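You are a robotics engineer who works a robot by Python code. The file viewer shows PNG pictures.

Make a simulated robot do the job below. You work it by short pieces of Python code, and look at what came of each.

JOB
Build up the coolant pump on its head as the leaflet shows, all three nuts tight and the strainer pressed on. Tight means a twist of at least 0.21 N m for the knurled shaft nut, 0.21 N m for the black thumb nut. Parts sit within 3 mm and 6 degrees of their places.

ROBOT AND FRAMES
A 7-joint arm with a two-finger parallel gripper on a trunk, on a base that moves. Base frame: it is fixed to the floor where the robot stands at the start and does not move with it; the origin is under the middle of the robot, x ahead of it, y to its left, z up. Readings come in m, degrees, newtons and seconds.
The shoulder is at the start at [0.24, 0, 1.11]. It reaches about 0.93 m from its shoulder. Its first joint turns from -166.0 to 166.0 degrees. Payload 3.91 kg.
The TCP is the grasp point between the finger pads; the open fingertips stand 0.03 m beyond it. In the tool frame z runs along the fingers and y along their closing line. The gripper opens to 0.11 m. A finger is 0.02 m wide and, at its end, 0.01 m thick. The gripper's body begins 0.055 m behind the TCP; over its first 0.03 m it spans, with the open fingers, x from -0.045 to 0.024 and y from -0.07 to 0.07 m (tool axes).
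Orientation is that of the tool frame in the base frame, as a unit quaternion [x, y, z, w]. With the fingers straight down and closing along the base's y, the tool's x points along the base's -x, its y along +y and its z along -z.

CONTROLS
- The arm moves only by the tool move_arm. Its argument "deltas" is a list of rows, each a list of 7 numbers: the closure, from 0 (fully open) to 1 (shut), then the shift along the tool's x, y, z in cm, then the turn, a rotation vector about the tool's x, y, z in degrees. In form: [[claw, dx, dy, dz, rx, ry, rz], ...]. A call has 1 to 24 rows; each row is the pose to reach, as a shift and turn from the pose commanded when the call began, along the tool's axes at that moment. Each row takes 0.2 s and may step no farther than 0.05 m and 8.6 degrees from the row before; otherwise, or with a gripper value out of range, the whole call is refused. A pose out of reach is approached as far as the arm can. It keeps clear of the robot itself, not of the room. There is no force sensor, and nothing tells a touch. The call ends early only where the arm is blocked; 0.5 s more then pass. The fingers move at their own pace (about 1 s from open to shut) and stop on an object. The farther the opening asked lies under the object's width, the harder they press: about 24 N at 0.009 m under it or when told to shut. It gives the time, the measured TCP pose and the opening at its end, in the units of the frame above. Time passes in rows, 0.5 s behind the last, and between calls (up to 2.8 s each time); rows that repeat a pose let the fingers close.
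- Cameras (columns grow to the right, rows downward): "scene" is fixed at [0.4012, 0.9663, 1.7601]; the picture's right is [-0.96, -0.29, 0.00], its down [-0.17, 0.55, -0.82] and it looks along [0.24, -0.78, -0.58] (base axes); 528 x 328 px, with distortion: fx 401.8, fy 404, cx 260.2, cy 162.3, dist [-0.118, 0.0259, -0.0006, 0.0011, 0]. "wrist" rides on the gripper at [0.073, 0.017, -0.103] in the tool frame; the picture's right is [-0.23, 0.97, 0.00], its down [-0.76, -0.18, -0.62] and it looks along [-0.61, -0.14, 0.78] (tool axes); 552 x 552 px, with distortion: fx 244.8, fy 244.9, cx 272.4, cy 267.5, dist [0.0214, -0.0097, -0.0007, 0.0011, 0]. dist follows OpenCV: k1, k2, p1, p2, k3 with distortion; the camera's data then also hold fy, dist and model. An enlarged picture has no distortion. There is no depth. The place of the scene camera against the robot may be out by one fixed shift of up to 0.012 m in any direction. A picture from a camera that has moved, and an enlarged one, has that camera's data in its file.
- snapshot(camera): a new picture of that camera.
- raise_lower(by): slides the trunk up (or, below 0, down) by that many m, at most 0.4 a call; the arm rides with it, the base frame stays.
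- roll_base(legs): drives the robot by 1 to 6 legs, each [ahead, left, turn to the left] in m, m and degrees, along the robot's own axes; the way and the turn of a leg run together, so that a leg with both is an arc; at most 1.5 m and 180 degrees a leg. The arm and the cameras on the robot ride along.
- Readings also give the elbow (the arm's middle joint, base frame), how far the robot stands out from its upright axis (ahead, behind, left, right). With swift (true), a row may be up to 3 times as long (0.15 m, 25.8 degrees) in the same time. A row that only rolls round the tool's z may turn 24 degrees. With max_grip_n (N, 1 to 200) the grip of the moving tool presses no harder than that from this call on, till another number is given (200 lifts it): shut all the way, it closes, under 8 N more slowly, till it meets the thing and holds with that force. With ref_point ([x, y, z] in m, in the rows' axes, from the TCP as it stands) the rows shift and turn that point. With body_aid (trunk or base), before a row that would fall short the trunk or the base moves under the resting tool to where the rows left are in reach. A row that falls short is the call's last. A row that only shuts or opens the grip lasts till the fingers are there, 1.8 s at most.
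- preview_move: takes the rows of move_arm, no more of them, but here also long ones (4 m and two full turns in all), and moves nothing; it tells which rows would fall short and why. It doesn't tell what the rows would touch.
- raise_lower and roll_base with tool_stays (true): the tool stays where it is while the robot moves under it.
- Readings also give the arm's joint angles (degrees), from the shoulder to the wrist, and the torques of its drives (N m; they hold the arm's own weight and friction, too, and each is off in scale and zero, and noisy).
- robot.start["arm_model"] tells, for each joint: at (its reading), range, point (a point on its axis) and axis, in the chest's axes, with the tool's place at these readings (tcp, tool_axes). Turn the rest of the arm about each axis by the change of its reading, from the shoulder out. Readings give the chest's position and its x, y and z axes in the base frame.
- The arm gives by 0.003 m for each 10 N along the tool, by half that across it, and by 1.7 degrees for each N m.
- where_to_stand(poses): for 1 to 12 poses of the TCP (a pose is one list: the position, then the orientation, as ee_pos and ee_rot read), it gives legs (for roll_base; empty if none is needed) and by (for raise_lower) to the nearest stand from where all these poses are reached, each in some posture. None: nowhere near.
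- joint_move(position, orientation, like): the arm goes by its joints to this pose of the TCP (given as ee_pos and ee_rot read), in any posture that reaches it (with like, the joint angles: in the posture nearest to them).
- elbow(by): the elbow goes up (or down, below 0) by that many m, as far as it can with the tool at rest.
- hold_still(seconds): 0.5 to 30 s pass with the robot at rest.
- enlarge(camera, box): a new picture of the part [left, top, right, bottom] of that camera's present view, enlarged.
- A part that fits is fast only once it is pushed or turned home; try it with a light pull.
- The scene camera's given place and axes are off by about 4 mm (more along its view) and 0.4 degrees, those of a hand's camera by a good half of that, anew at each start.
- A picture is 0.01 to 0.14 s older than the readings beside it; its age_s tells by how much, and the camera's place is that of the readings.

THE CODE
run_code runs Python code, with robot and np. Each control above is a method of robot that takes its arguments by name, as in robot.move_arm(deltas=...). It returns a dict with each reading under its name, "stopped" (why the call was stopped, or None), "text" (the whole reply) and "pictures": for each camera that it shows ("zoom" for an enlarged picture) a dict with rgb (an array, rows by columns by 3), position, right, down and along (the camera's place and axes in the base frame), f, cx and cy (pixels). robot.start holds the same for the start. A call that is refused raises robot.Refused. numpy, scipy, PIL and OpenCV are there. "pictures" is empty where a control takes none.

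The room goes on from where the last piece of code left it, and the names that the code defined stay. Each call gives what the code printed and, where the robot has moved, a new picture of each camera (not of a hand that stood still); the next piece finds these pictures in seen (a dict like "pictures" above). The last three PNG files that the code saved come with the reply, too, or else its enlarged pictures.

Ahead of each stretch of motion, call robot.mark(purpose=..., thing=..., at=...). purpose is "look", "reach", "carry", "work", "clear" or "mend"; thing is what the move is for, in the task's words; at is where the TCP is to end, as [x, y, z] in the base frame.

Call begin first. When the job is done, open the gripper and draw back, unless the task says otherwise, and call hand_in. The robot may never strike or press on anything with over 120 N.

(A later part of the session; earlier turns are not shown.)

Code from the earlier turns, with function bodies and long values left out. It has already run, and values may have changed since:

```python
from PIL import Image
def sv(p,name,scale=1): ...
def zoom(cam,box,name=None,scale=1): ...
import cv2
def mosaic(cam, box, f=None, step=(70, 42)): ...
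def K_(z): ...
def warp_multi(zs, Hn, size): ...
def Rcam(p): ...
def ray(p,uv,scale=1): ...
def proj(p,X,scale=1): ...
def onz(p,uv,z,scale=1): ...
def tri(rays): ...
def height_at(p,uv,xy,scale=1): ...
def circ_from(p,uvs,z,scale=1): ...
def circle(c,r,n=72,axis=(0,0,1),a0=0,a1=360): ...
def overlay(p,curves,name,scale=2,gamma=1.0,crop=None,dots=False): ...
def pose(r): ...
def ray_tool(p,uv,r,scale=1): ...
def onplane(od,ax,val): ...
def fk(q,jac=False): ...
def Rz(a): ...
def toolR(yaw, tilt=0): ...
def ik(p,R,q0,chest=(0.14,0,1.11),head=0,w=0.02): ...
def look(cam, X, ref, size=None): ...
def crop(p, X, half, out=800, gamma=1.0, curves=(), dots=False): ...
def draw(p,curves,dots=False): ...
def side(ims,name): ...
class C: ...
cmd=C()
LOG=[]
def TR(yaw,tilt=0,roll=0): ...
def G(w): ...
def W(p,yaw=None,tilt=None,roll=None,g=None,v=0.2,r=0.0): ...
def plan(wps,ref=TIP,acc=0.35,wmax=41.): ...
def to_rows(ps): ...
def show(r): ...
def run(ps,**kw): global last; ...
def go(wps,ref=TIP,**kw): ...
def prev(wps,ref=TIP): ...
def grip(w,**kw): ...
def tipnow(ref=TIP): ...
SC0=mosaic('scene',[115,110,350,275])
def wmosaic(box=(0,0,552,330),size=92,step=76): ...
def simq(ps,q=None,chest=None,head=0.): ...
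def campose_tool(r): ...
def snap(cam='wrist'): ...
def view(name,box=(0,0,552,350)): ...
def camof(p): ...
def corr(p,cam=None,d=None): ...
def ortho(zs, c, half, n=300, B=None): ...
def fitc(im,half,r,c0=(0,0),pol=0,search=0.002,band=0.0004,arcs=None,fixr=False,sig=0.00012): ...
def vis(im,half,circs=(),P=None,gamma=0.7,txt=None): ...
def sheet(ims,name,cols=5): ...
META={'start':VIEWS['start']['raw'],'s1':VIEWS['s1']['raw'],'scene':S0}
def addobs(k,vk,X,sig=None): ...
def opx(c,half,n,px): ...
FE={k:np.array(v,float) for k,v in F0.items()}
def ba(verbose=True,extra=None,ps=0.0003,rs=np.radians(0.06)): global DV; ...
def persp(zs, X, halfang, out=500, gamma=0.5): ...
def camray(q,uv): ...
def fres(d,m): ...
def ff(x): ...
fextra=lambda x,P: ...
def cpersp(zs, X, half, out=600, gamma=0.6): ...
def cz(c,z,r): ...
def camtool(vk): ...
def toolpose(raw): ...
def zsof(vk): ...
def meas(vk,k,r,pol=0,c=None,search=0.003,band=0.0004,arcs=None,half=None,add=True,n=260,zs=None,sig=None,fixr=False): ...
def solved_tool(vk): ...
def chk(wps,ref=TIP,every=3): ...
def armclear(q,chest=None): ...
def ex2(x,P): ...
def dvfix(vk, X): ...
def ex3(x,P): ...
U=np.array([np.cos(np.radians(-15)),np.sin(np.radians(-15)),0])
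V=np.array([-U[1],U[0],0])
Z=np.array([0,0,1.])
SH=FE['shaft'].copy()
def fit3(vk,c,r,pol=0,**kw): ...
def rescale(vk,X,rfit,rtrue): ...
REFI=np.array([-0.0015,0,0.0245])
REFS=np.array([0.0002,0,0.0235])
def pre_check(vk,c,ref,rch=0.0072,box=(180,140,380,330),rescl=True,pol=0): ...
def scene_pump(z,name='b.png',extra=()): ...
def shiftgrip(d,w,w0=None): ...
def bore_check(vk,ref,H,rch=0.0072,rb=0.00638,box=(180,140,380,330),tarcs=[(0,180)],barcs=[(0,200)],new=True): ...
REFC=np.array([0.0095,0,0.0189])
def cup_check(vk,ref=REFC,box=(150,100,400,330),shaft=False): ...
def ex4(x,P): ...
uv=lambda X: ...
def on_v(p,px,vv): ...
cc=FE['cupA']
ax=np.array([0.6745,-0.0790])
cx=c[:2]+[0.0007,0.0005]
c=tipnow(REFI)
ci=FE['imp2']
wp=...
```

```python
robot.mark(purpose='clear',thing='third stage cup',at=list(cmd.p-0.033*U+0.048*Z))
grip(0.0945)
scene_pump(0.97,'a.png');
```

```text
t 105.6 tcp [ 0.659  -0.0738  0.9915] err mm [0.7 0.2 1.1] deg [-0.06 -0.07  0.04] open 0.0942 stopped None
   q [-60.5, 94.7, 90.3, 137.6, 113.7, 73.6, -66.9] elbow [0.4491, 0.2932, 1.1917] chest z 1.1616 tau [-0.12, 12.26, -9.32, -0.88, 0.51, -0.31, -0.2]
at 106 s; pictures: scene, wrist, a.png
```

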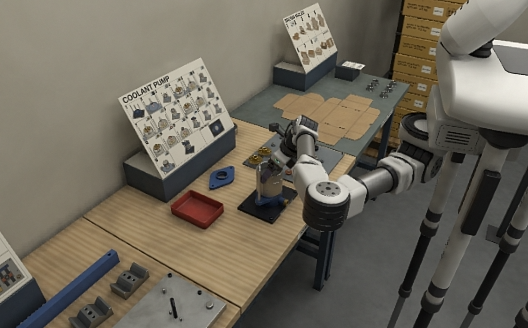

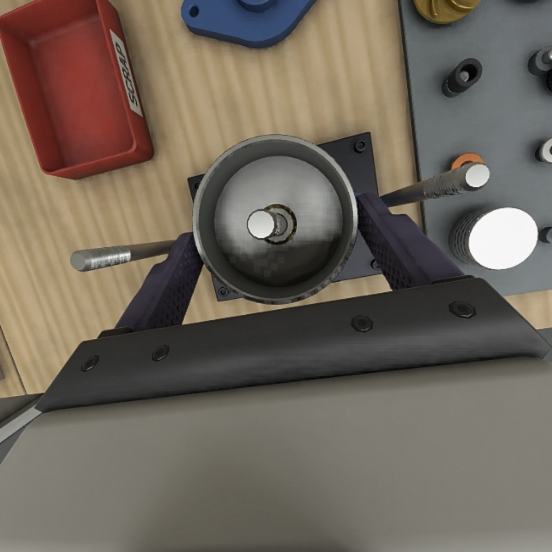

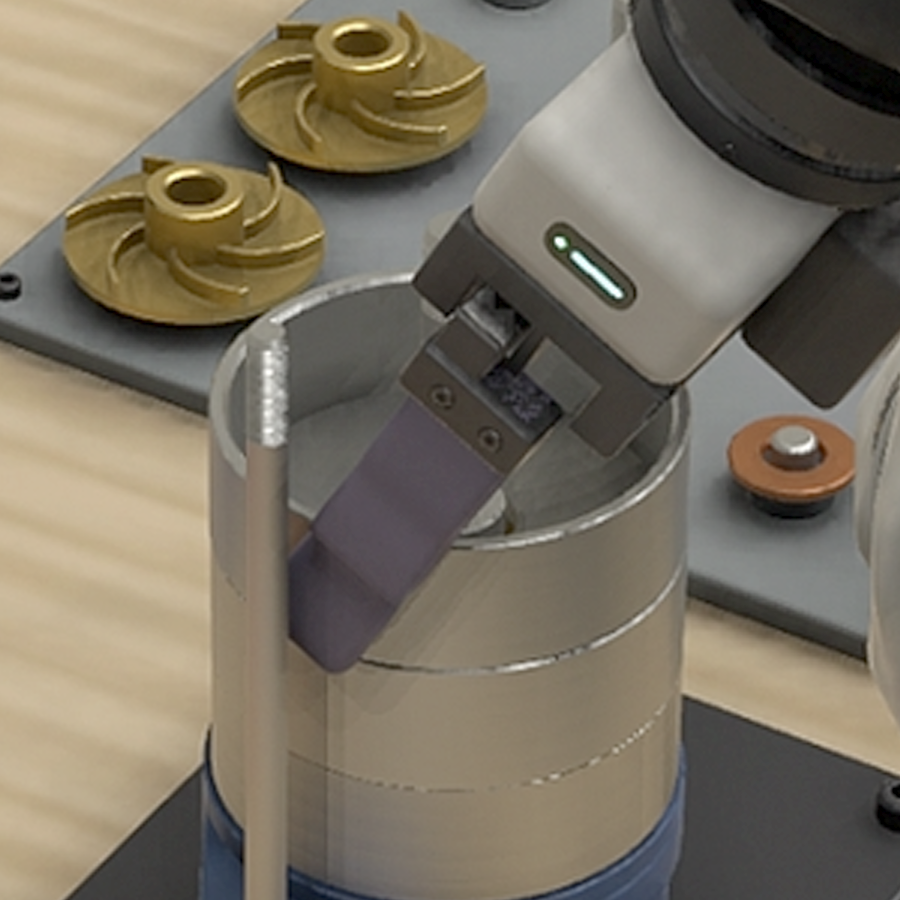

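```python
v=view('p12',(60,100,500,330)); META['p12']=v['raw']
Xh,rh,fh,i1=fit3('p12',[*SH[:2],0.9535],0.01303,0,n=500,search=0.002,band=0.0003,arcs=[(-150,60)])
Xi,ri,fi,i2=fit3('p12',[*Xh[:2],0.9805],0.0410,1,n=1000,search=0.002,band=0.0005)
Xs,rs,fs,i3=fit3('p12',SH,0.00495,-1,n=500,search=0.002,band=0.0003)
Xw,rw,fw,i4=fit3('p12',[*SH[:2],0.9593],0.0105,0,n=500,search=0.002,band=0.0003,arcs=[(-150,60)])
print('hole',Xh,rh,fh,'\nrim',Xi,ri,fi,'\nshaft',Xs,rs,'\nsleeve',Xw,rw,fw)
side([i1,cv2.resize(i2,(500,500)),i4],'a.png')
zz=zoom('scene',[224,152,312,206]); q=corr(zz)
cq=crop(q,[*SH[:2],0.955],100,1200,0.9); Image.fromarray(draw(cq,[cz(SH,0.9805,0.0446),cz(SH,0.9525,0.0446),cz(SH,0.9245,0.0446)],True)).save('b.png')
```

```text
hole [ 0.6762 -0.0782  0.9535] 0.013018047996420782 0.7714285714285715 
rim [ 0.6762 -0.0783  0.9805] 0.040801599423578305 0.9444444444444444 
shaft [ 0.6761 -0.0787  1.0202] 0.004978889162428874 
sleeve [ 0.6756 -0.0788  0.9593] 0.010699311968027462 0.38571428571428573
at 106 s; pictures: a.png, b.png
```

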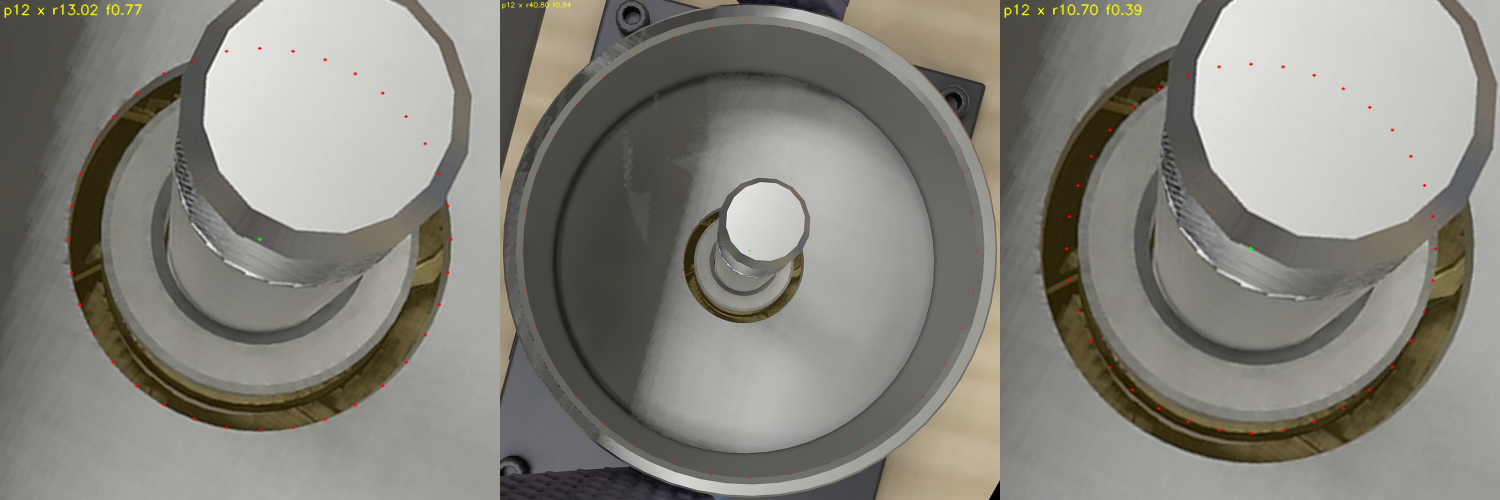

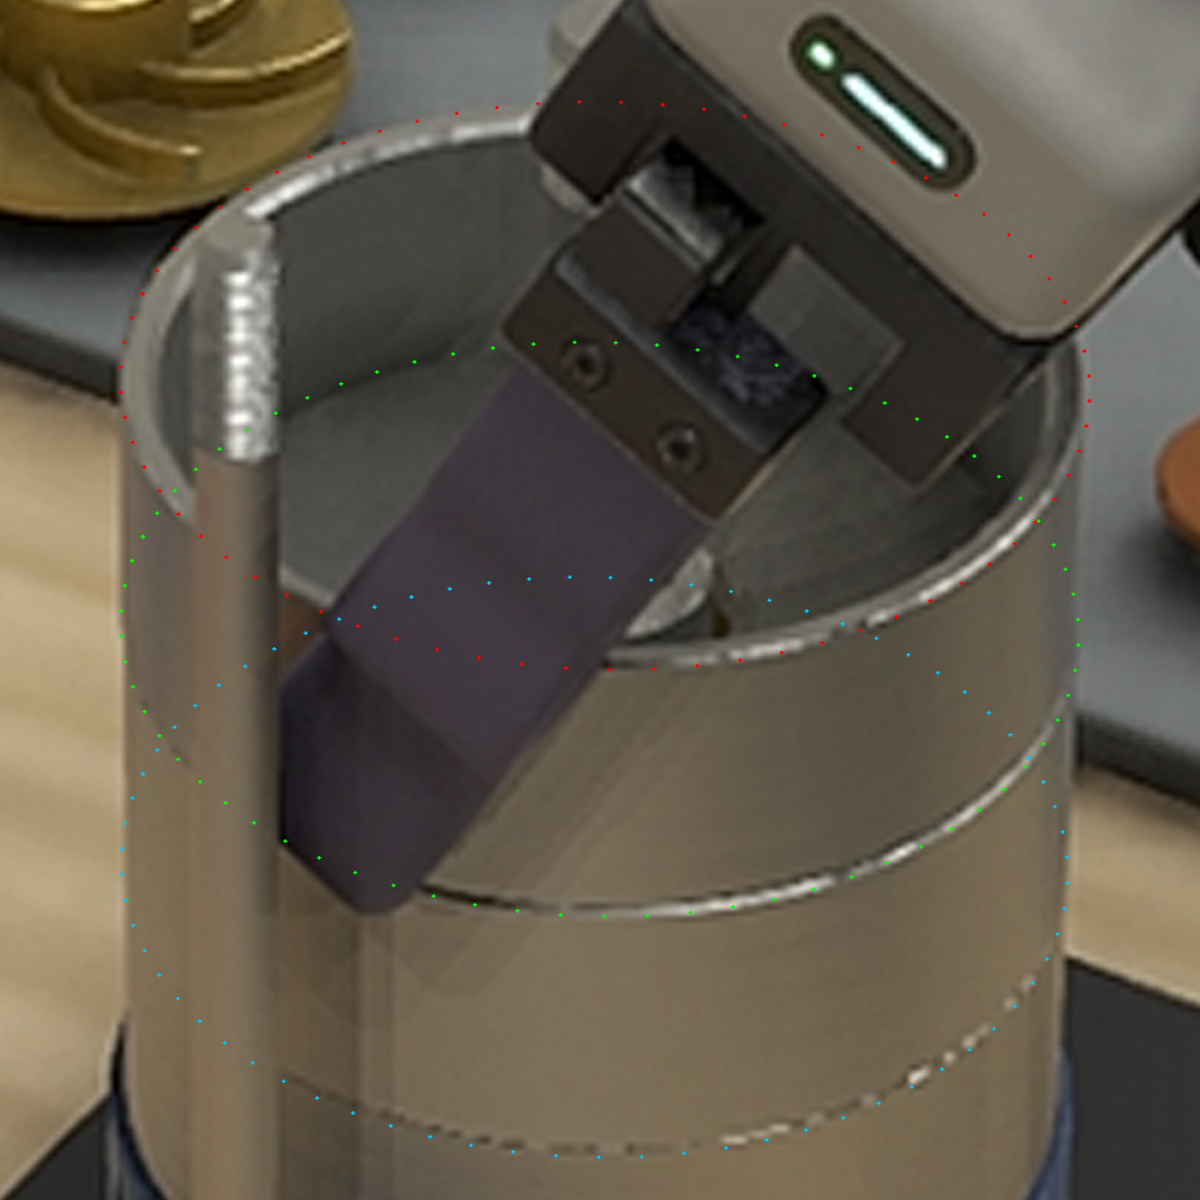

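```python
p,R=toolpose(META['p12']); cr=p+R@REFC
print('shaft - hand ref',(Xs-cr)*1e3,'U,V',(Xs-cr)@U*1e3,(Xs-cr)@V*1e3)
print('rim - hand ref',(Xi-cr)@U*1e3,(Xi-cr)@V*1e3,(rescale('p12',Xi,ri,0.0410)-cr)[2]*1e3)
for r_ in LOG[-5:]: print(r_['ee_pos'],r_['joint angles'],r_['joint torques'])
```

```text
shaft - hand ref [-0.8544 -1.2702 41.8557] U,V -0.4965657576886739 -1.4480765001002867
rim - hand ref -0.5454936703697115 -1.0838653305738455 1.4774220887809886
[1.0279, 0.142, 0.8802] [-27.3, 80.7, 88.9, 33.1, 104.3, 54.7, -17.2] [-0.97, 24.4, -6.17, 0.38, 0.2, -0.8, -0.18]
[1.0287, 0.1425, 0.8805] [-27.4, 80.7, 88.9, 33.2, 104.3, 54.7, -17.2] [0.09, 24.48, -6.42, 0.06, 0.09, -0.75, -0.14]
[0.6561, -0.0747, 1.0706] [-60.9, 100.0, 77.5, 135.9, 100.0, 77.7, -63.9] [-0.77, 11.89, -10.76, -3.0, 0.8, -0.63, -0.14]
[0.6571, -0.0741, 0.9922] [-60.6, 94.7, 90.1, 137.9, 113.7, 73.6, -67.1] [0.01, 12.42, -9.0, -1.73, 0.35, -0.13, -0.15]
[0.659, -0.0738, 0.9915] [-60.5, 94.7, 90.3, 137.6, 113.7, 73.6, -66.9] [-0.12, 12.26, -9.32, -0.88, 0.51, -0.31, -0.2]
at 106 s; pictures: none, as the robot has not moved
```

```python
robot.mark(purpose='mend',thing='third stage cup',at=list(cmd.p-0.0005*U-0.0015*V-0.001*Z))
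shiftgrip(-0.0005*U-0.0015*V,0.074)
go([W(tipnow(REFC)-0.0015*Z,v=0.01)],REFC)
zz=zoom('scene',[224,152,312,206]); q=corr(zz)
cq=crop(q,[*SH[:2],0.955],100,900,0.9); Image.fromarray(draw(cq,[cz(SH,0.9805,0.0446)],True)).save('b.png')
```

```text
t 106.3 tcp [ 0.658  -0.0743  0.9912] err mm [0.5 1.  0.8] deg [ 0.03 -0.08  0.17] open 0.0874 stopped None
   q [-60.2, 94.7, 90.3, 137.7, 113.8, 73.8, -67.3] elbow [0.4508, 0.2939, 1.1936] chest z 1.1616 tau [0.13, 11.78, -9.28, -0.45, 0.49, -0.64, -0.16]
t 106.6 tcp [ 0.658  -0.0743  0.9912] err mm [0.5 1.  2.3] deg [ 0.03 -0.08  0.17] open 0.0874 stopped None
   q [-60.2, 94.7, 90.3, 137.7, 113.8, 73.7, -67.3] elbow [0.4508, 0.2939, 1.1936] chest z 1.1616 tau [0.1, 10.89, -7.97, -0.96, 0.34, -0.54, -0.07]
at 107 s; pictures: scene, wrist, b.png
```

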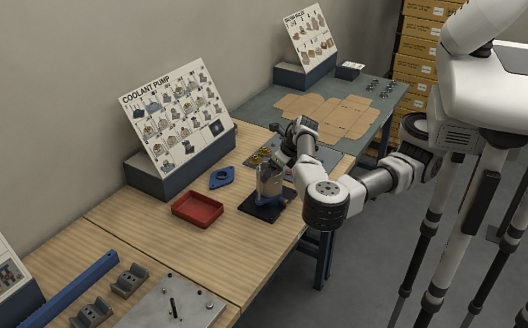

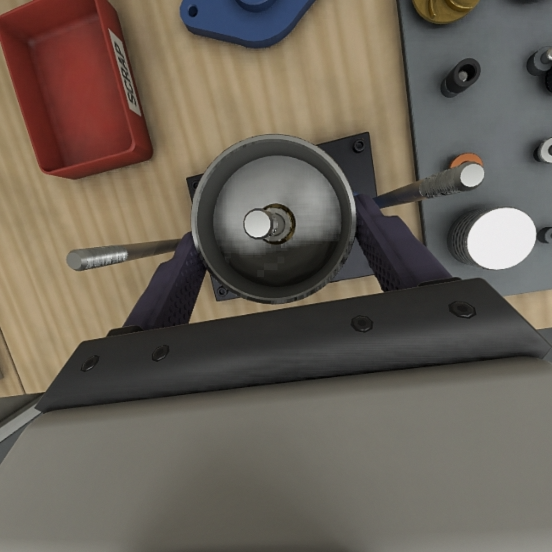

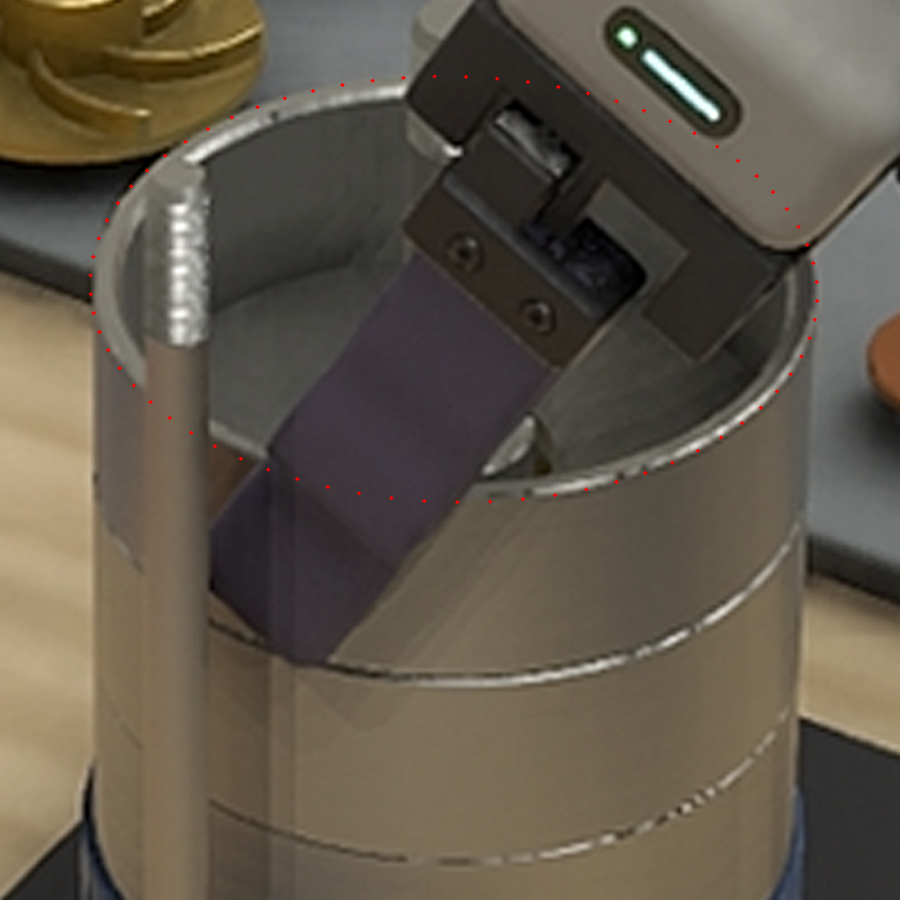

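```python
def unroll(q,r=0.0446,z0=0.888,z1=1.02,a0=30,a1=180,c=None,ppm=8000):
    c=SH if c is None else c
    a=np.radians(np.linspace(a0,a1,900)); z=np.arange(z1,z0,-1/ppm)
    A,Zz=np.meshgrid(a,z); X=np.stack([c[0]+r*np.cos(A),c[1]+r*np.sin(A),Zz],-1).reshape(-1,3)
    uv=proj(q,X).reshape(*A.shape,2).astype(np.float32)
    im=np.ascontiguousarray(cv2.remap(q['rgb'],uv[...,0],uv[...,1],cv2.INTER_CUBIC))
    for zz_ in np.arange(0.8965,z1,0.028):
        y=int(round((z1-zz_)*ppm))
        for x in range(0,900,60): cv2.line(im,(x,y),(x+8,y),(255,0,0),1)
    return im
Image.fromarray(unroll(q,z1=0.99)).save('b.png')
v=view('p13',(60,100,500,330)); META['p13']=v['raw']
def centring(vk,zr):
    Xh,rh,fh,i1=fit3(vk,[*SH[:2],zr-0.027],0.01303,0,n=500,search=0.002,band=0.0003,arcs=[(-150,60)])
    Xi,ri,fi,i2=fit3(vk,[*Xh[:2],zr],0.0410,1,n=1000,search=0.002,band=0.0005)
    Xs,rs,fs,i3=fit3(vk,SH,0.00495,-1,n=500,search=0.002,band=0.0003)
    p,R=toolpose(META[vk]); cr=p+R@REFC
    print('hole-shaft U,V',(Xh-Xs)@U*1e3,(Xh-Xs)@V*1e3,'rim-shaft',(Xi-Xs)@U*1e3,(Xi-Xs)@V*1e3,'hand-shaft',(cr-Xs)@U*1e3,(cr-Xs)@V*1e3,'r',rh,ri,rs,fh,fi,fs)
centring('p12',0.9805); centring('p13',0.9805); centring('p5',0.9318)
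```

```text
hole-shaft U,V -0.0725867995973011 0.5072864096429343 rim-shaft -0.04892791268103767 0.3642111695264411 hand-shaft 0.4965657576886739 1.4480765001002867 r 0.013018047996420782 0.040801599423578305 0.004978889162428874 0.7714285714285715 0.9444444444444444 1.0
hole-shaft U,V -0.11802948726963573 -0.041444435722622464 rim-shaft -0.09244594290280125 -0.21198823842633713 hand-shaft 0.08017319817517035 0.18906679688416836 r 0.013014008251635859 0.040760284782370176 0.004974295411166917 0.7714285714285715 0.9555555555555556 1.0
hole-shaft U,V 0.27582895911549427 0.07780629392891758 rim-shaft 0.28718377940316825 -0.09829658980494932 hand-shaft -0.06573137132666351 0.135720582348786 r 0.013051523823575181 0.04095779933415727 0.005057593639884914 0.7857142857142857 0.9 0.8555555555555555
at 107 s; pictures: b.png
```

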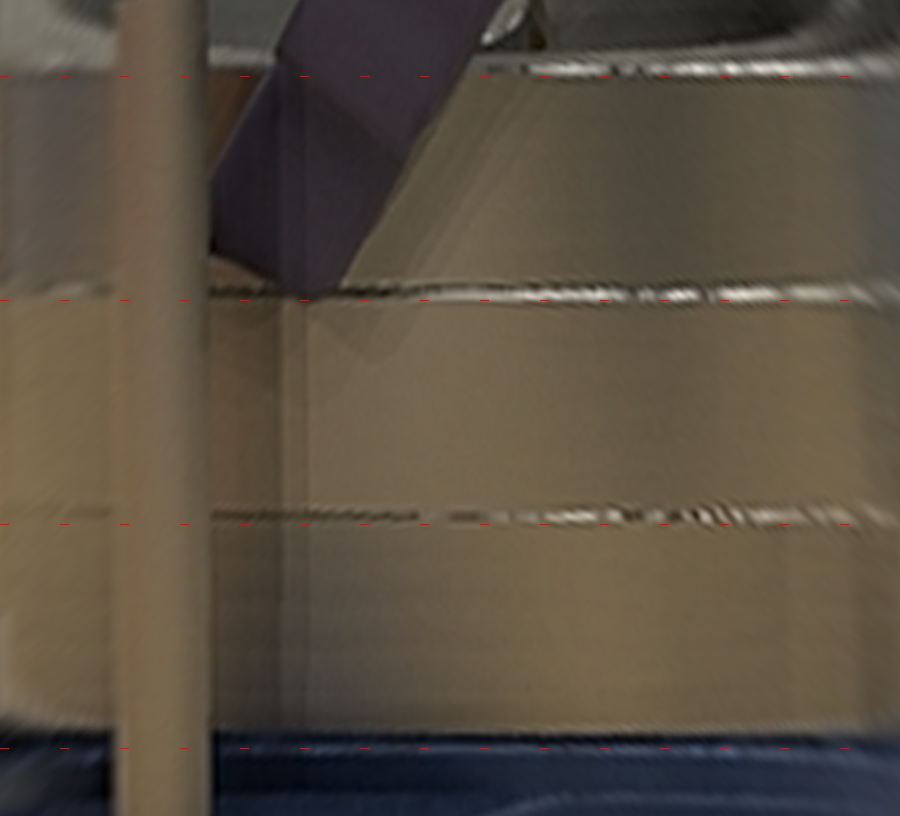

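```python
robot.mark(purpose='clear',thing='third stage cup',at=list(cmd.p-0.033*U+0.048*Z))
grip(0.0945)
c=tipnow(REFI); ci=FE['imp2']
for yw in(370,385,400):
    wp=[W(c-0.020*U+0.030*Z,v=0.1,r=0.01),W(c-0.034*U+0.050*Z,r=0.012,v=0.15),W(c-0.040*U-0.13*V+0.040*Z,g=G(0.06),r=0.05),W(ci+[0,0,0.05],yaw=yw,g=G(0.035),r=0.025),W(ci+[0,0,0.015],v=0.1),W(ci+[0,0,0.0012],v=0.05)]
    chk(wp,REFI,every=20)
```

```text
t 107.4 tcp [ 0.658  -0.0743  0.9884] err mm [ 0.5  1.  -0.5] deg [ 0.01 -0.19  0.18] open 0.0943 stopped None
   q [-60.2, 94.5, 90.6, 137.9, 114.2, 73.7, -67.5] elbow [0.4501, 0.2927, 1.1889] chest z 1.1615 tau [-0.32, 11.73, -9.35, -1.12, 0.44, -0.39, -0.15]
0 [ 0.654 -0.074  0.995] [-60.  95.  90. 138. 113.  74. -67.] [0.447 0.295 1.193] clear 0.196
15 [ 0.762 -0.355  0.894] [  -1.   90.  103.   87.  119.   81. -101.] [ 0.6   -0.025  1.152] clear 0.095
16 rows: every row is in reach
0 [ 0.654 -0.074  0.994] [-60.  95.  90. 138. 113.  74. -67.] [0.448 0.295 1.193] clear 0.196
16 [ 0.763 -0.358  0.894] [   3.   89.  103.   80.  116.   88. -112.] [ 0.597 -0.055  1.15 ] clear 0.101
17 rows: every row is in reach
0 [ 0.654 -0.074  0.994] [-60.  95.  90. 138. 113.  74. -67.] [0.448 0.295 1.193] clear 0.196
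16 [ 0.765 -0.36   0.894] [   8.   89.  102.   72.  112.   93. -122.] [ 0.591 -0.083  1.147] clear 0.107
17 rows: every row is in reach
at 107 s; pictures: scene, wrist
```

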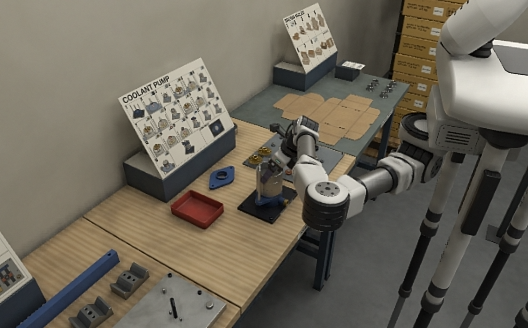

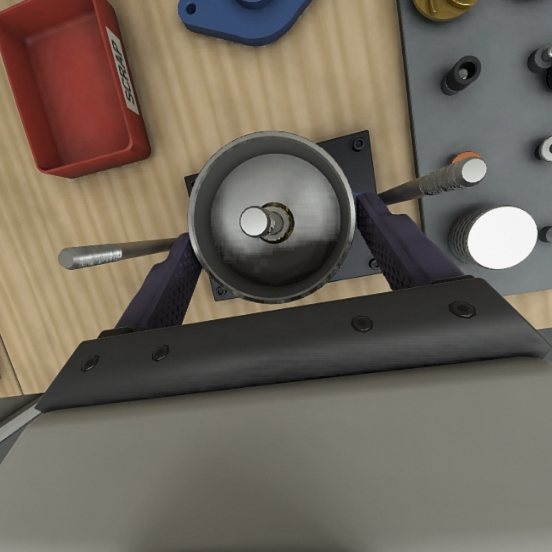

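```python
wp=[W(c-0.020*U+0.030*Z,v=0.1,r=0.01),W(c-0.034*U+0.050*Z,r=0.012,v=0.15),W(c-0.040*U-0.13*V+0.040*Z,g=G(0.06),r=0.05),W(ci+[0,0,0.05],yaw=380,g=G(0.035),r=0.025),W(ci+[0,0,0.015],v=0.1),W(ci+[0,0,0.0012],v=0.05)]
robot.mark(purpose='reach',thing='third impeller',at=list(ci-TR(380,29)@REFI))
go(wp,REFI)
d=pre_check('i3',ci,REFI)
q=scene_pump(0.95,'b.png',extra=[cz(SH,0.9805,0.0446),cz(SH,0.9593,0.0105)]); Image.fromarray(unroll(q,z1=0.99)).save('c.png')
```

```text
t 111.5 tcp [ 0.7626 -0.3568  0.8935] err mm [-0.4  0.2 -1. ] deg [ 0.06 -0.16  0.11] open 0.0351 stopped None
   q [1.5, 89.1, 102.1, 82.7, 117.5, 86.2, -108.3] elbow [0.5969, -0.045, 1.1464] chest z 1.1616 tau [-0.57, 20.08, -10.02, -0.8, 0.52, 0.03, -0.15]
[ 0.7717 -0.3531  0.8711] 7.183 1.0 need [ 0.0451 -0.1952 -0.2349] by size [ 0.0239 -0.1628 -0.587 ]
at 112 s; pictures: scene, wrist, a.png, b.png, c.png
```

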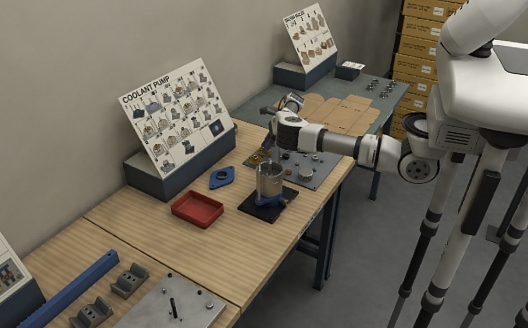

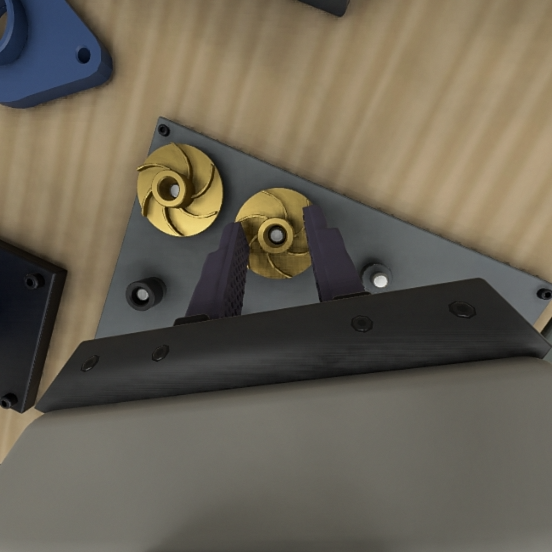

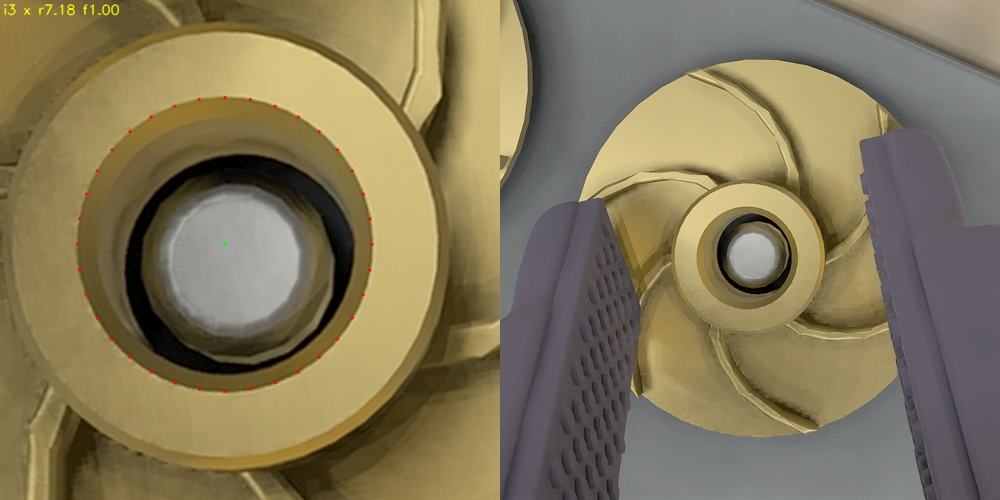

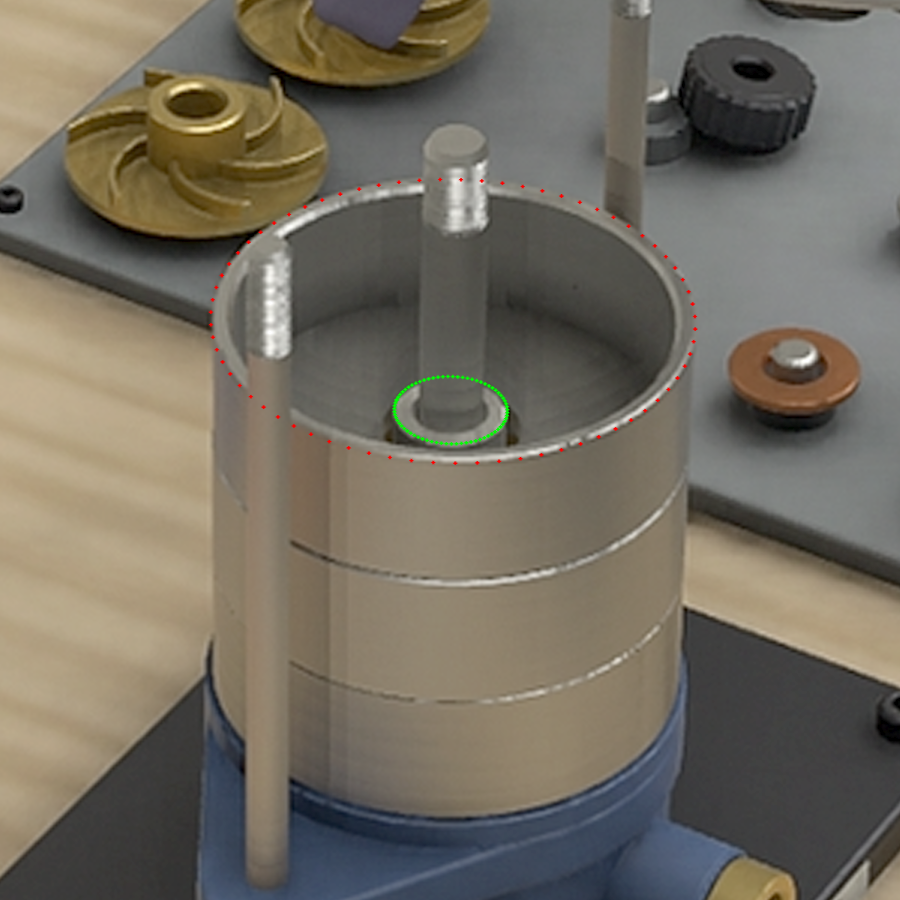

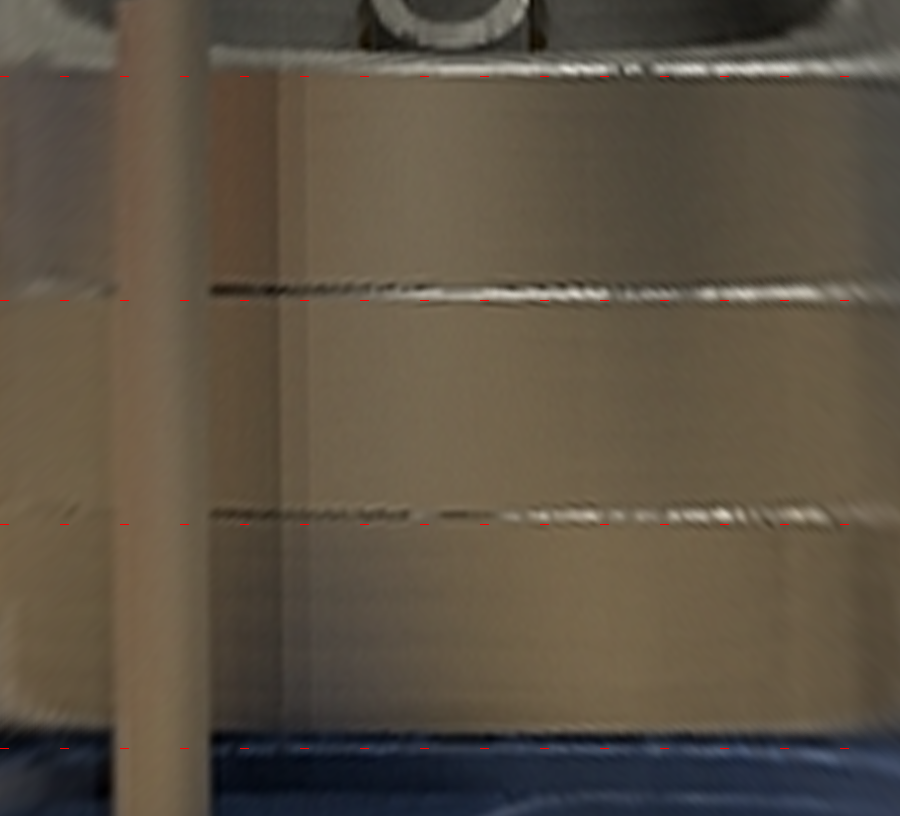

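```python
grip(0.010)
robot.mark(purpose='carry',thing='third impeller',at=list(np.array([*SH[:2],0.976])-TR(345,29)@REFI))
c=tipnow(REFI); ax=np.array([0.6750,-0.0788])
wp=[W(c+[0,0,0.014],v=0.06,r=0.001),W(c+[0,0,0.06],v=0.15,r=0.03),W([0.705,-0.22,1.068],yaw=355,r=0.05),W([*ax,1.066],yaw=345,r=0.012),W([*ax,1.044],v=0.08)]
go(wp,REFI)
Xt,Xb,Xs=bore_check('p14',REFI,0.016)
```

```text
t 112.3 tcp [ 0.7627 -0.3567  0.8936] err mm [-0.3  0.3 -0.9] deg [ 0.06 -0.16  0.11] open 0.0203 stopped None
   q [1.5, 89.1, 102.1, 82.7, 117.5, 86.2, -108.3] elbow [0.5969, -0.045, 1.1464] chest z 1.1616 tau [-0.26, 19.33, -9.96, -1.0, 0.52, 0.04, -0.16]
t 115.5 tcp [ 0.6648 -0.0771  1.0648] err mm [ 0.  -1.  -1.4] deg [ 0.25 -0.14 -0.25] open 0.0203 stopped None
   q [-59.5, 97.1, 77.8, 134.6, 102.0, 80.0, -62.6] elbow [0.4496, 0.2896, 1.215] chest z 1.1616 tau [-0.87, 12.09, -10.01, -2.16, 0.49, -0.48, -0.17]
top [ 0.6743 -0.0799  1.0429] in tool [-0.0018  0.0002  0.0248] bottom-top [ -0.0007   0.0764 -15.    ] target [ 0.6739 -0.0798  1.0177] offset to target [ -0.3351   0.0078 -10.1533] 0.9222222222222223 0.9253731343283582 0.8166666666666667
at 116 s; pictures: scene, wrist, a.png
```

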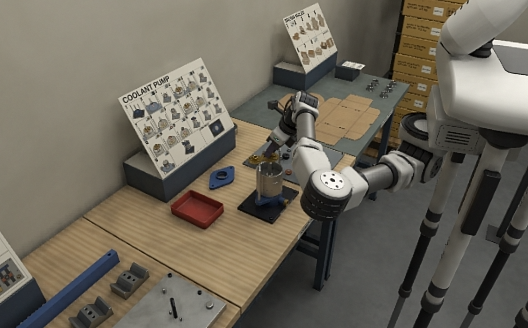

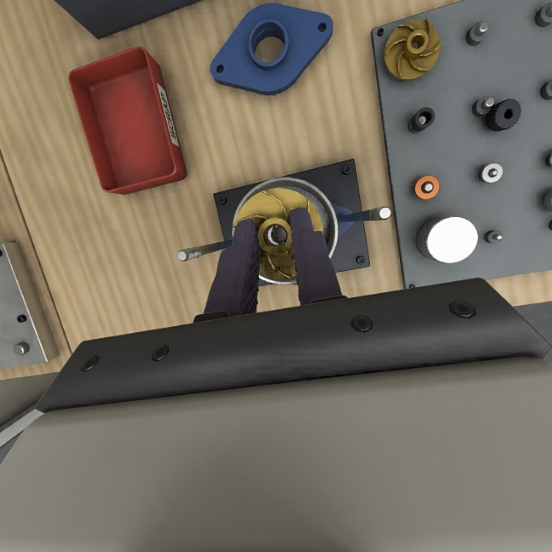

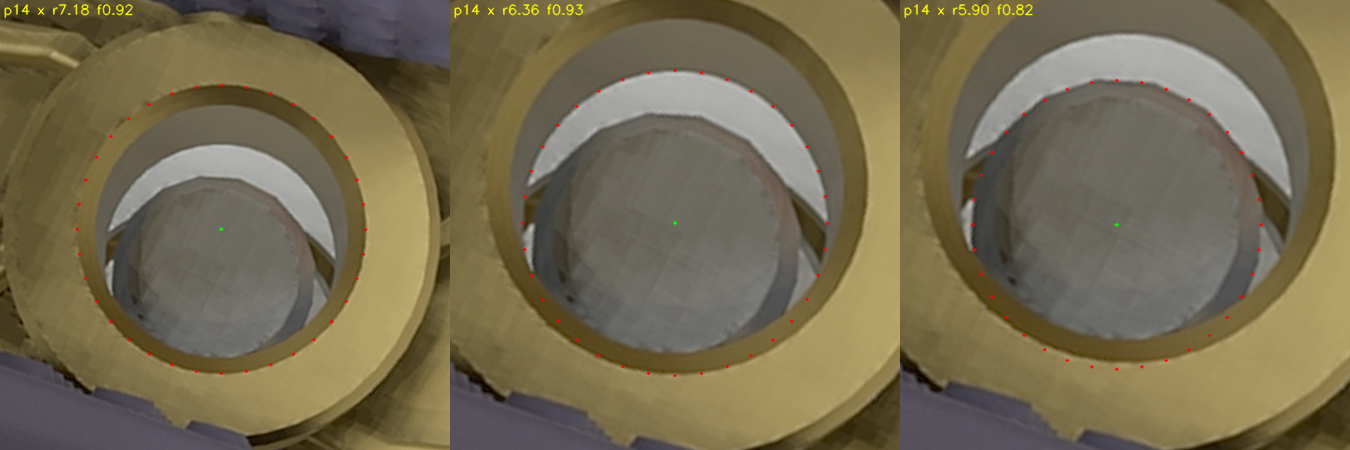

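```python
c=tipnow(REFI); cx=c[:2]+[-0.00035,-0.0002]
go([W([*cx,1.036],v=0.03),W([*cx,1.015],v=0.03),W([*cx,0.988],v=0.07),W([*cx,0.9761],v=0.03)],REFI)
robot.mark(purpose='clear',thing='third impeller',at=list(cmd.p-0.033*U+0.050*Z))
grip(0.032)
c=tipnow(REFS); cs=FE['sp2']
wp=[W(c-0.033*U+0.050*Z,r=0.012,v=0.15),W(c-0.038*U-0.155*V+0.040*Z,yaw=355,r=0.04),W(cs+[0,0,0.06],yaw=370,g=G(0.035),r=0.025),W(cs+[0,0,0.015],v=0.1),W(cs+[0,0,0.001],v=0.05)]
chk(wp,REFS,every=2)
```

```text
t 117.9 tcp [ 0.6647 -0.0766  0.9989] err mm [ 0.3 -0.3  0.6] deg [ 0.24 -0.   -0.13] open 0.0203 stopped None
   q [-59.4, 92.7, 88.1, 136.4, 113.0, 76.4, -65.1] elbow [0.4544, 0.2924, 1.1806] chest z 1.1616 tau [-0.76, 11.9, -9.76, -0.87, 0.52, -0.45, -0.11]
t 118.7 tcp [ 0.6647 -0.0765  0.999 ] err mm [ 0.3 -0.2  0.7] deg [ 0.19 -0.11 -0.02] open 0.0326 stopped None
   q [-59.4, 92.7, 88.1, 136.4, 113.0, 76.4, -65.1] elbow [0.4544, 0.2924, 1.1806] chest z 1.1616 tau [-0.34, 12.15, -9.36, -0.97, 0.5, -0.38, -0.15]
0 [ 0.661 -0.075  1.004] [-60.  93.  87. 137. 112.  77. -65.] [0.451 0.294 1.182] clear 0.199
2 [ 0.635 -0.07   1.044] [-62.  96.  80. 141. 105.  80. -66.] [0.436 0.302 1.204] clear 0.244
4 [ 0.611 -0.14   1.043] [-48.  99.  81. 141. 106.  86. -85.] [0.504 0.24  1.225] clear 0.239
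6 [ 0.598 -0.213  1.032] [ -31.  101.   85.  136.  107.   91. -102.] [0.561 0.15  1.235] clear 0.234
8 [ 0.652 -0.246  0.99 ] [ -23.   99.   93.  124.  113.   90. -105.] [0.582 0.107 1.213] clear 0.177
10 [ 0.703 -0.268  0.944] [ -17.   95.   99.  111.  117.   88. -106.] [0.594 0.072 1.185] clear 0.126
12 [ 0.707 -0.27   0.905] [ -16.   92.  103.  109.  121.   85. -108.] [0.596 0.066 1.164] clear 0.098
14 [ 0.707 -0.27   0.889] [ -15.   90.  104.  109.  122.   84. -108.] [0.596 0.064 1.156] clear 0.087
15 rows: every row is in reach
at 119 s; pictures: scene, wrist
```

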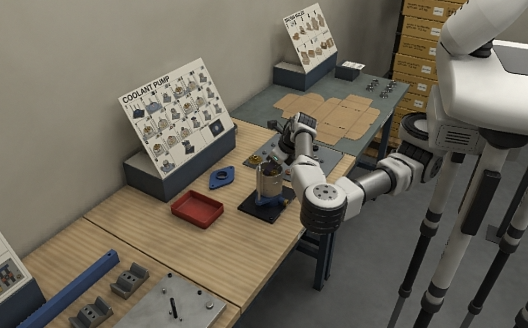

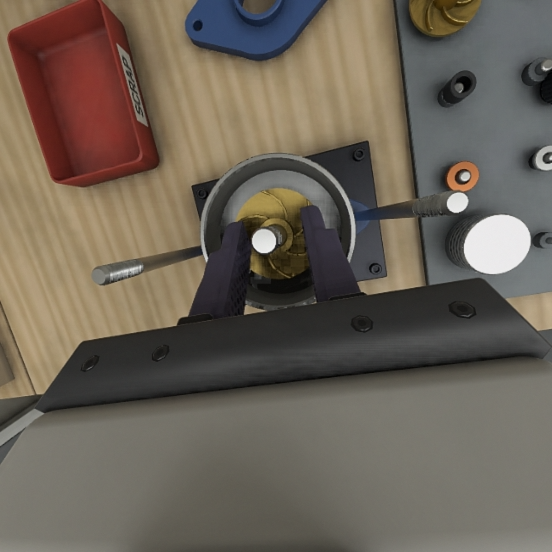

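```python
robot.mark(purpose='reach',thing='third black sleeve',at=list(cs-TR(370,29)@REFS))
go(wp,REFS)
d=pre_check('s6',cs,REFS,box=(0,60,552,350))
```

```text
t 122.4 tcp [ 0.707  -0.2684  0.8882] err mm [-0.2  1.3 -0.6] deg [ 0.12 -0.07  0.11] open 0.0349 stopped None
   q [-15.6, 90.2, 104.1, 108.8, 122.8, 84.9, -108.4] elbow [0.5955, 0.0652, 1.1531] chest z 1.1616 tau [-0.34, 15.52, -10.23, -0.6, 0.58, -0.03, -0.13]
[ 0.7194 -0.2663  0.8673] 7.213 1.0 need [ 0.1169 -0.157  -0.8999] by size [ 0.126  -0.1841 -0.6486]
at 122 s; pictures: scene, wrist, a.png
```

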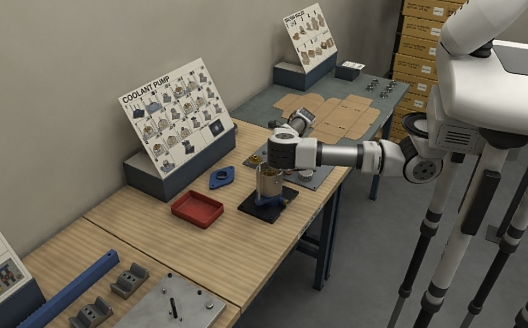

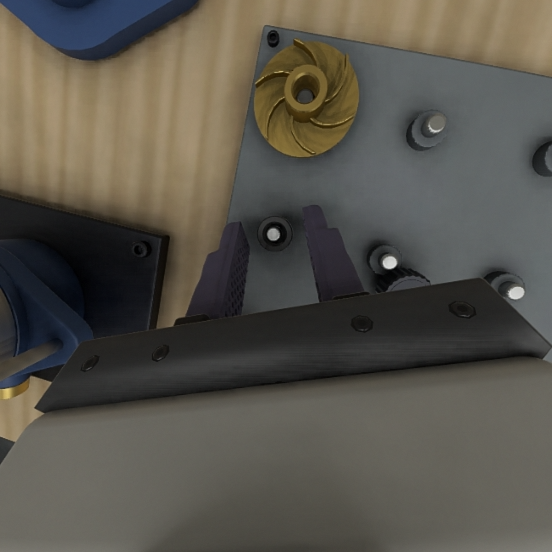

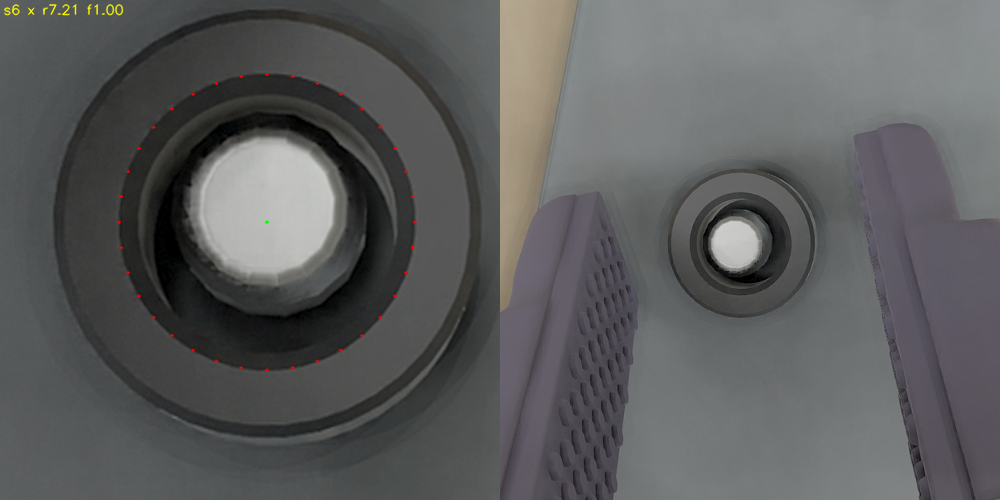

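```python
grip(0.010)
robot.mark(purpose='carry',thing='third black sleeve',at=list(np.array([*SH[:2],0.988])-TR(345,29)@REFS))
c=tipnow(REFS); ax=np.array([0.6747,-0.0789])
wp=[W(c+[0,0,0.015],v=0.06,r=0.001),W(c+[0,0,0.07],v=0.15,r=0.03),W([0.695,-0.22,1.068],yaw=355,r=0.045),W([*ax,1.062],yaw=345,r=0.012),W([*ax,1.040],v=0.08)]
go(wp,REFS)
Xt,Xb,Xs=bore_check('p15',REFS,0.012)
scene_pump(0.97,'b.png',extra=[cz(SH,0.9805,0.0446),cz(SH,0.9753,0.0107)]);
```

```text
t 123.4 tcp [ 0.707  -0.2684  0.8881] err mm [-0.2  1.3 -0.7] deg [ 0.12 -0.07  0.11] open 0.0199 stopped None
   q [-15.6, 90.1, 104.1, 108.8, 122.8, 84.9, -108.4] elbow [0.5955, 0.0652, 1.1531] chest z 1.1616 tau [-0.35, 16.04, -10.2, -0.31, 0.54, 0.03, -0.16]
t 126.3 tcp [ 0.6637 -0.0755  1.0592] err mm [ 0.2  0.4 -1.3] deg [-0.08 -0.07  0.15] open 0.0199 stopped None
   q [-59.7, 96.2, 78.2, 135.0, 102.9, 80.0, -62.9] elbow [0.45, 0.2921, 1.2081] chest z 1.1616 tau [0.23, 12.11, -9.31, -2.03, 0.55, -0.5, -0.19]
top [ 0.6755 -0.0782  1.0386] in tool [-0.      0.0002  0.024 ] bottom-top [ -0.0448  -0.0258 -11.    ] target [ 0.6753 -0.0787  1.0177] offset to target [-0.1708 -0.5517 -9.8607] 1.0 0.8507462686567164 0.7833333333333333
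at 126 s; pictures: scene, wrist, a.png, b.png
```

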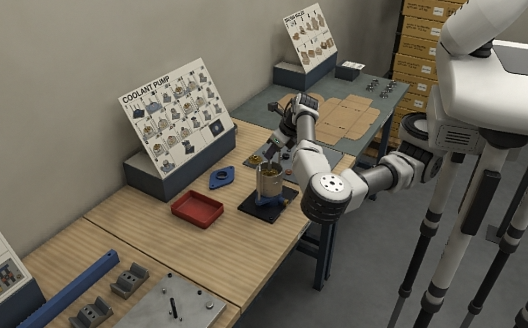

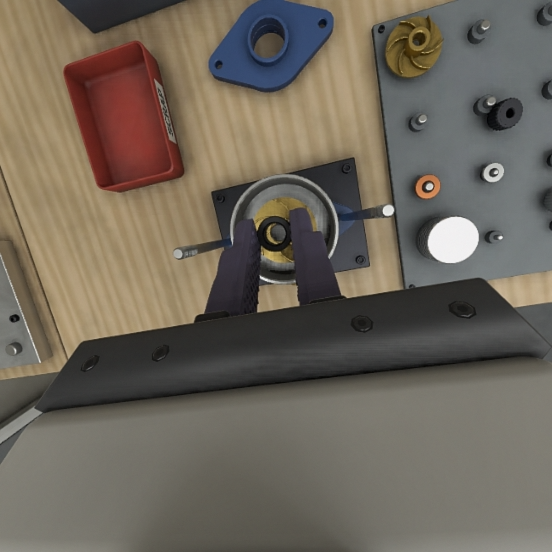

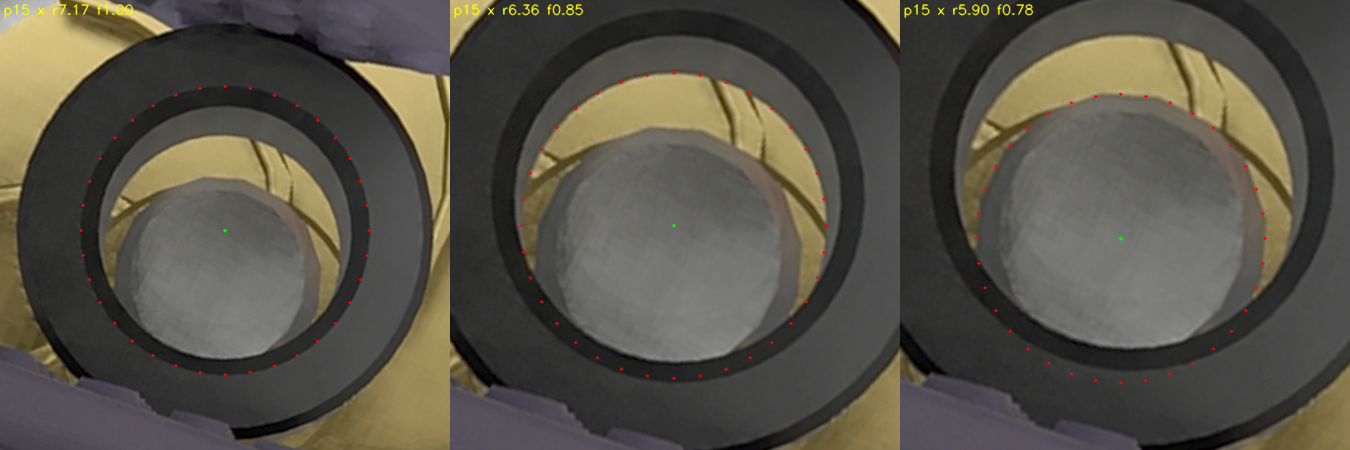

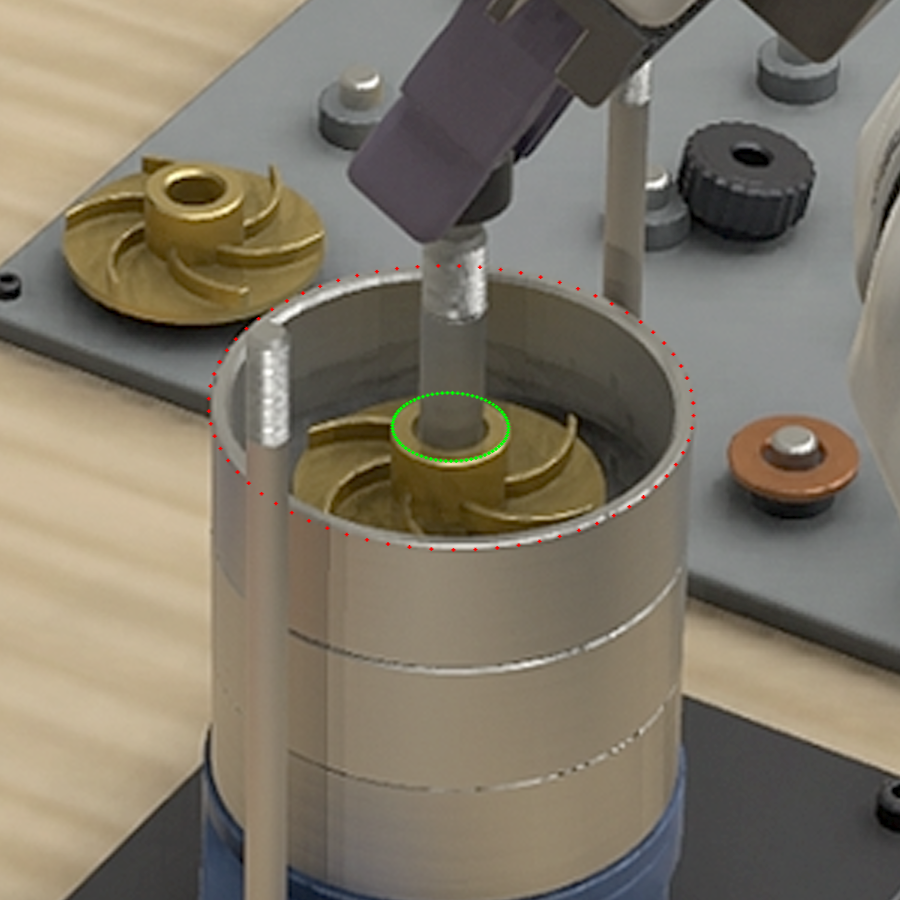

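```python
c=tipnow(REFS); cx=c[:2]+[-0.00017,-0.0006]
go([W([*cx,1.033],v=0.03),W([*cx,1.015],v=0.03),W([*cx,0.997],v=0.06),W([*cx,0.9884],v=0.03)],REFS)
robot.mark(purpose='clear',thing='third black sleeve',at=list(cmd.p-0.03*U+0.075*Z))
grip(0.031)
c=tipnow(REFS); go([W(c-0.030*U+0.075*Z,v=0.15)],REFS)
cD=np.array([0.985,-0.478,0.8689])
im=ortho(SC0,cD,0.08,800); side([vis(im,0.08,[((0,0),0.0446)])],'a.png')
scene_pump(0.97,'b.png',extra=[cz(SH,0.9805,0.0446),cz(SH,0.9873,0.0105)]);
```

```text
t 128.3 tcp [ 0.6637 -0.0756  1.0089] err mm [0.3 0.9 0. ] deg [-0.08 -0.07  0.15] open 0.0199 stopped None
   q [-59.7, 92.8, 86.2, 136.5, 111.3, 77.3, -65.0] elbow [0.4518, 0.2903, 1.1835] chest z 1.1616 tau [-0.33, 11.53, -9.04, -1.12, 0.57, -0.5, -0.17]
t 129.1 tcp [ 0.6636 -0.0756  1.0087] err mm [ 0.2  0.9 -0.2] deg [-0.08 -0.07  0.15] open 0.0309 stopped None
   q [-59.7, 92.8, 86.2, 136.5, 111.4, 77.3, -65.0] elbow [0.4518, 0.2903, 1.1835] chest z 1.1616 tau [-0.34, 12.11, -9.31, -1.19, 0.49, -0.42, -0.15]
t 130.6 tcp [ 0.6348 -0.0681  1.0845] err mm [0.4 0.6 0.6] deg [-0.08 -0.07  0.15] open 0.0309 stopped None
   q [-62.6, 96.8, 73.0, 139.2, 98.6, 82.6, -64.1] elbow [0.4322, 0.302, 1.2176] chest z 1.163 tau [-0.07, 11.87, -9.15, -2.73, 0.43, -0.33, -0.21]
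at 131 s; pictures: scene, wrist, a.png, b.png
```

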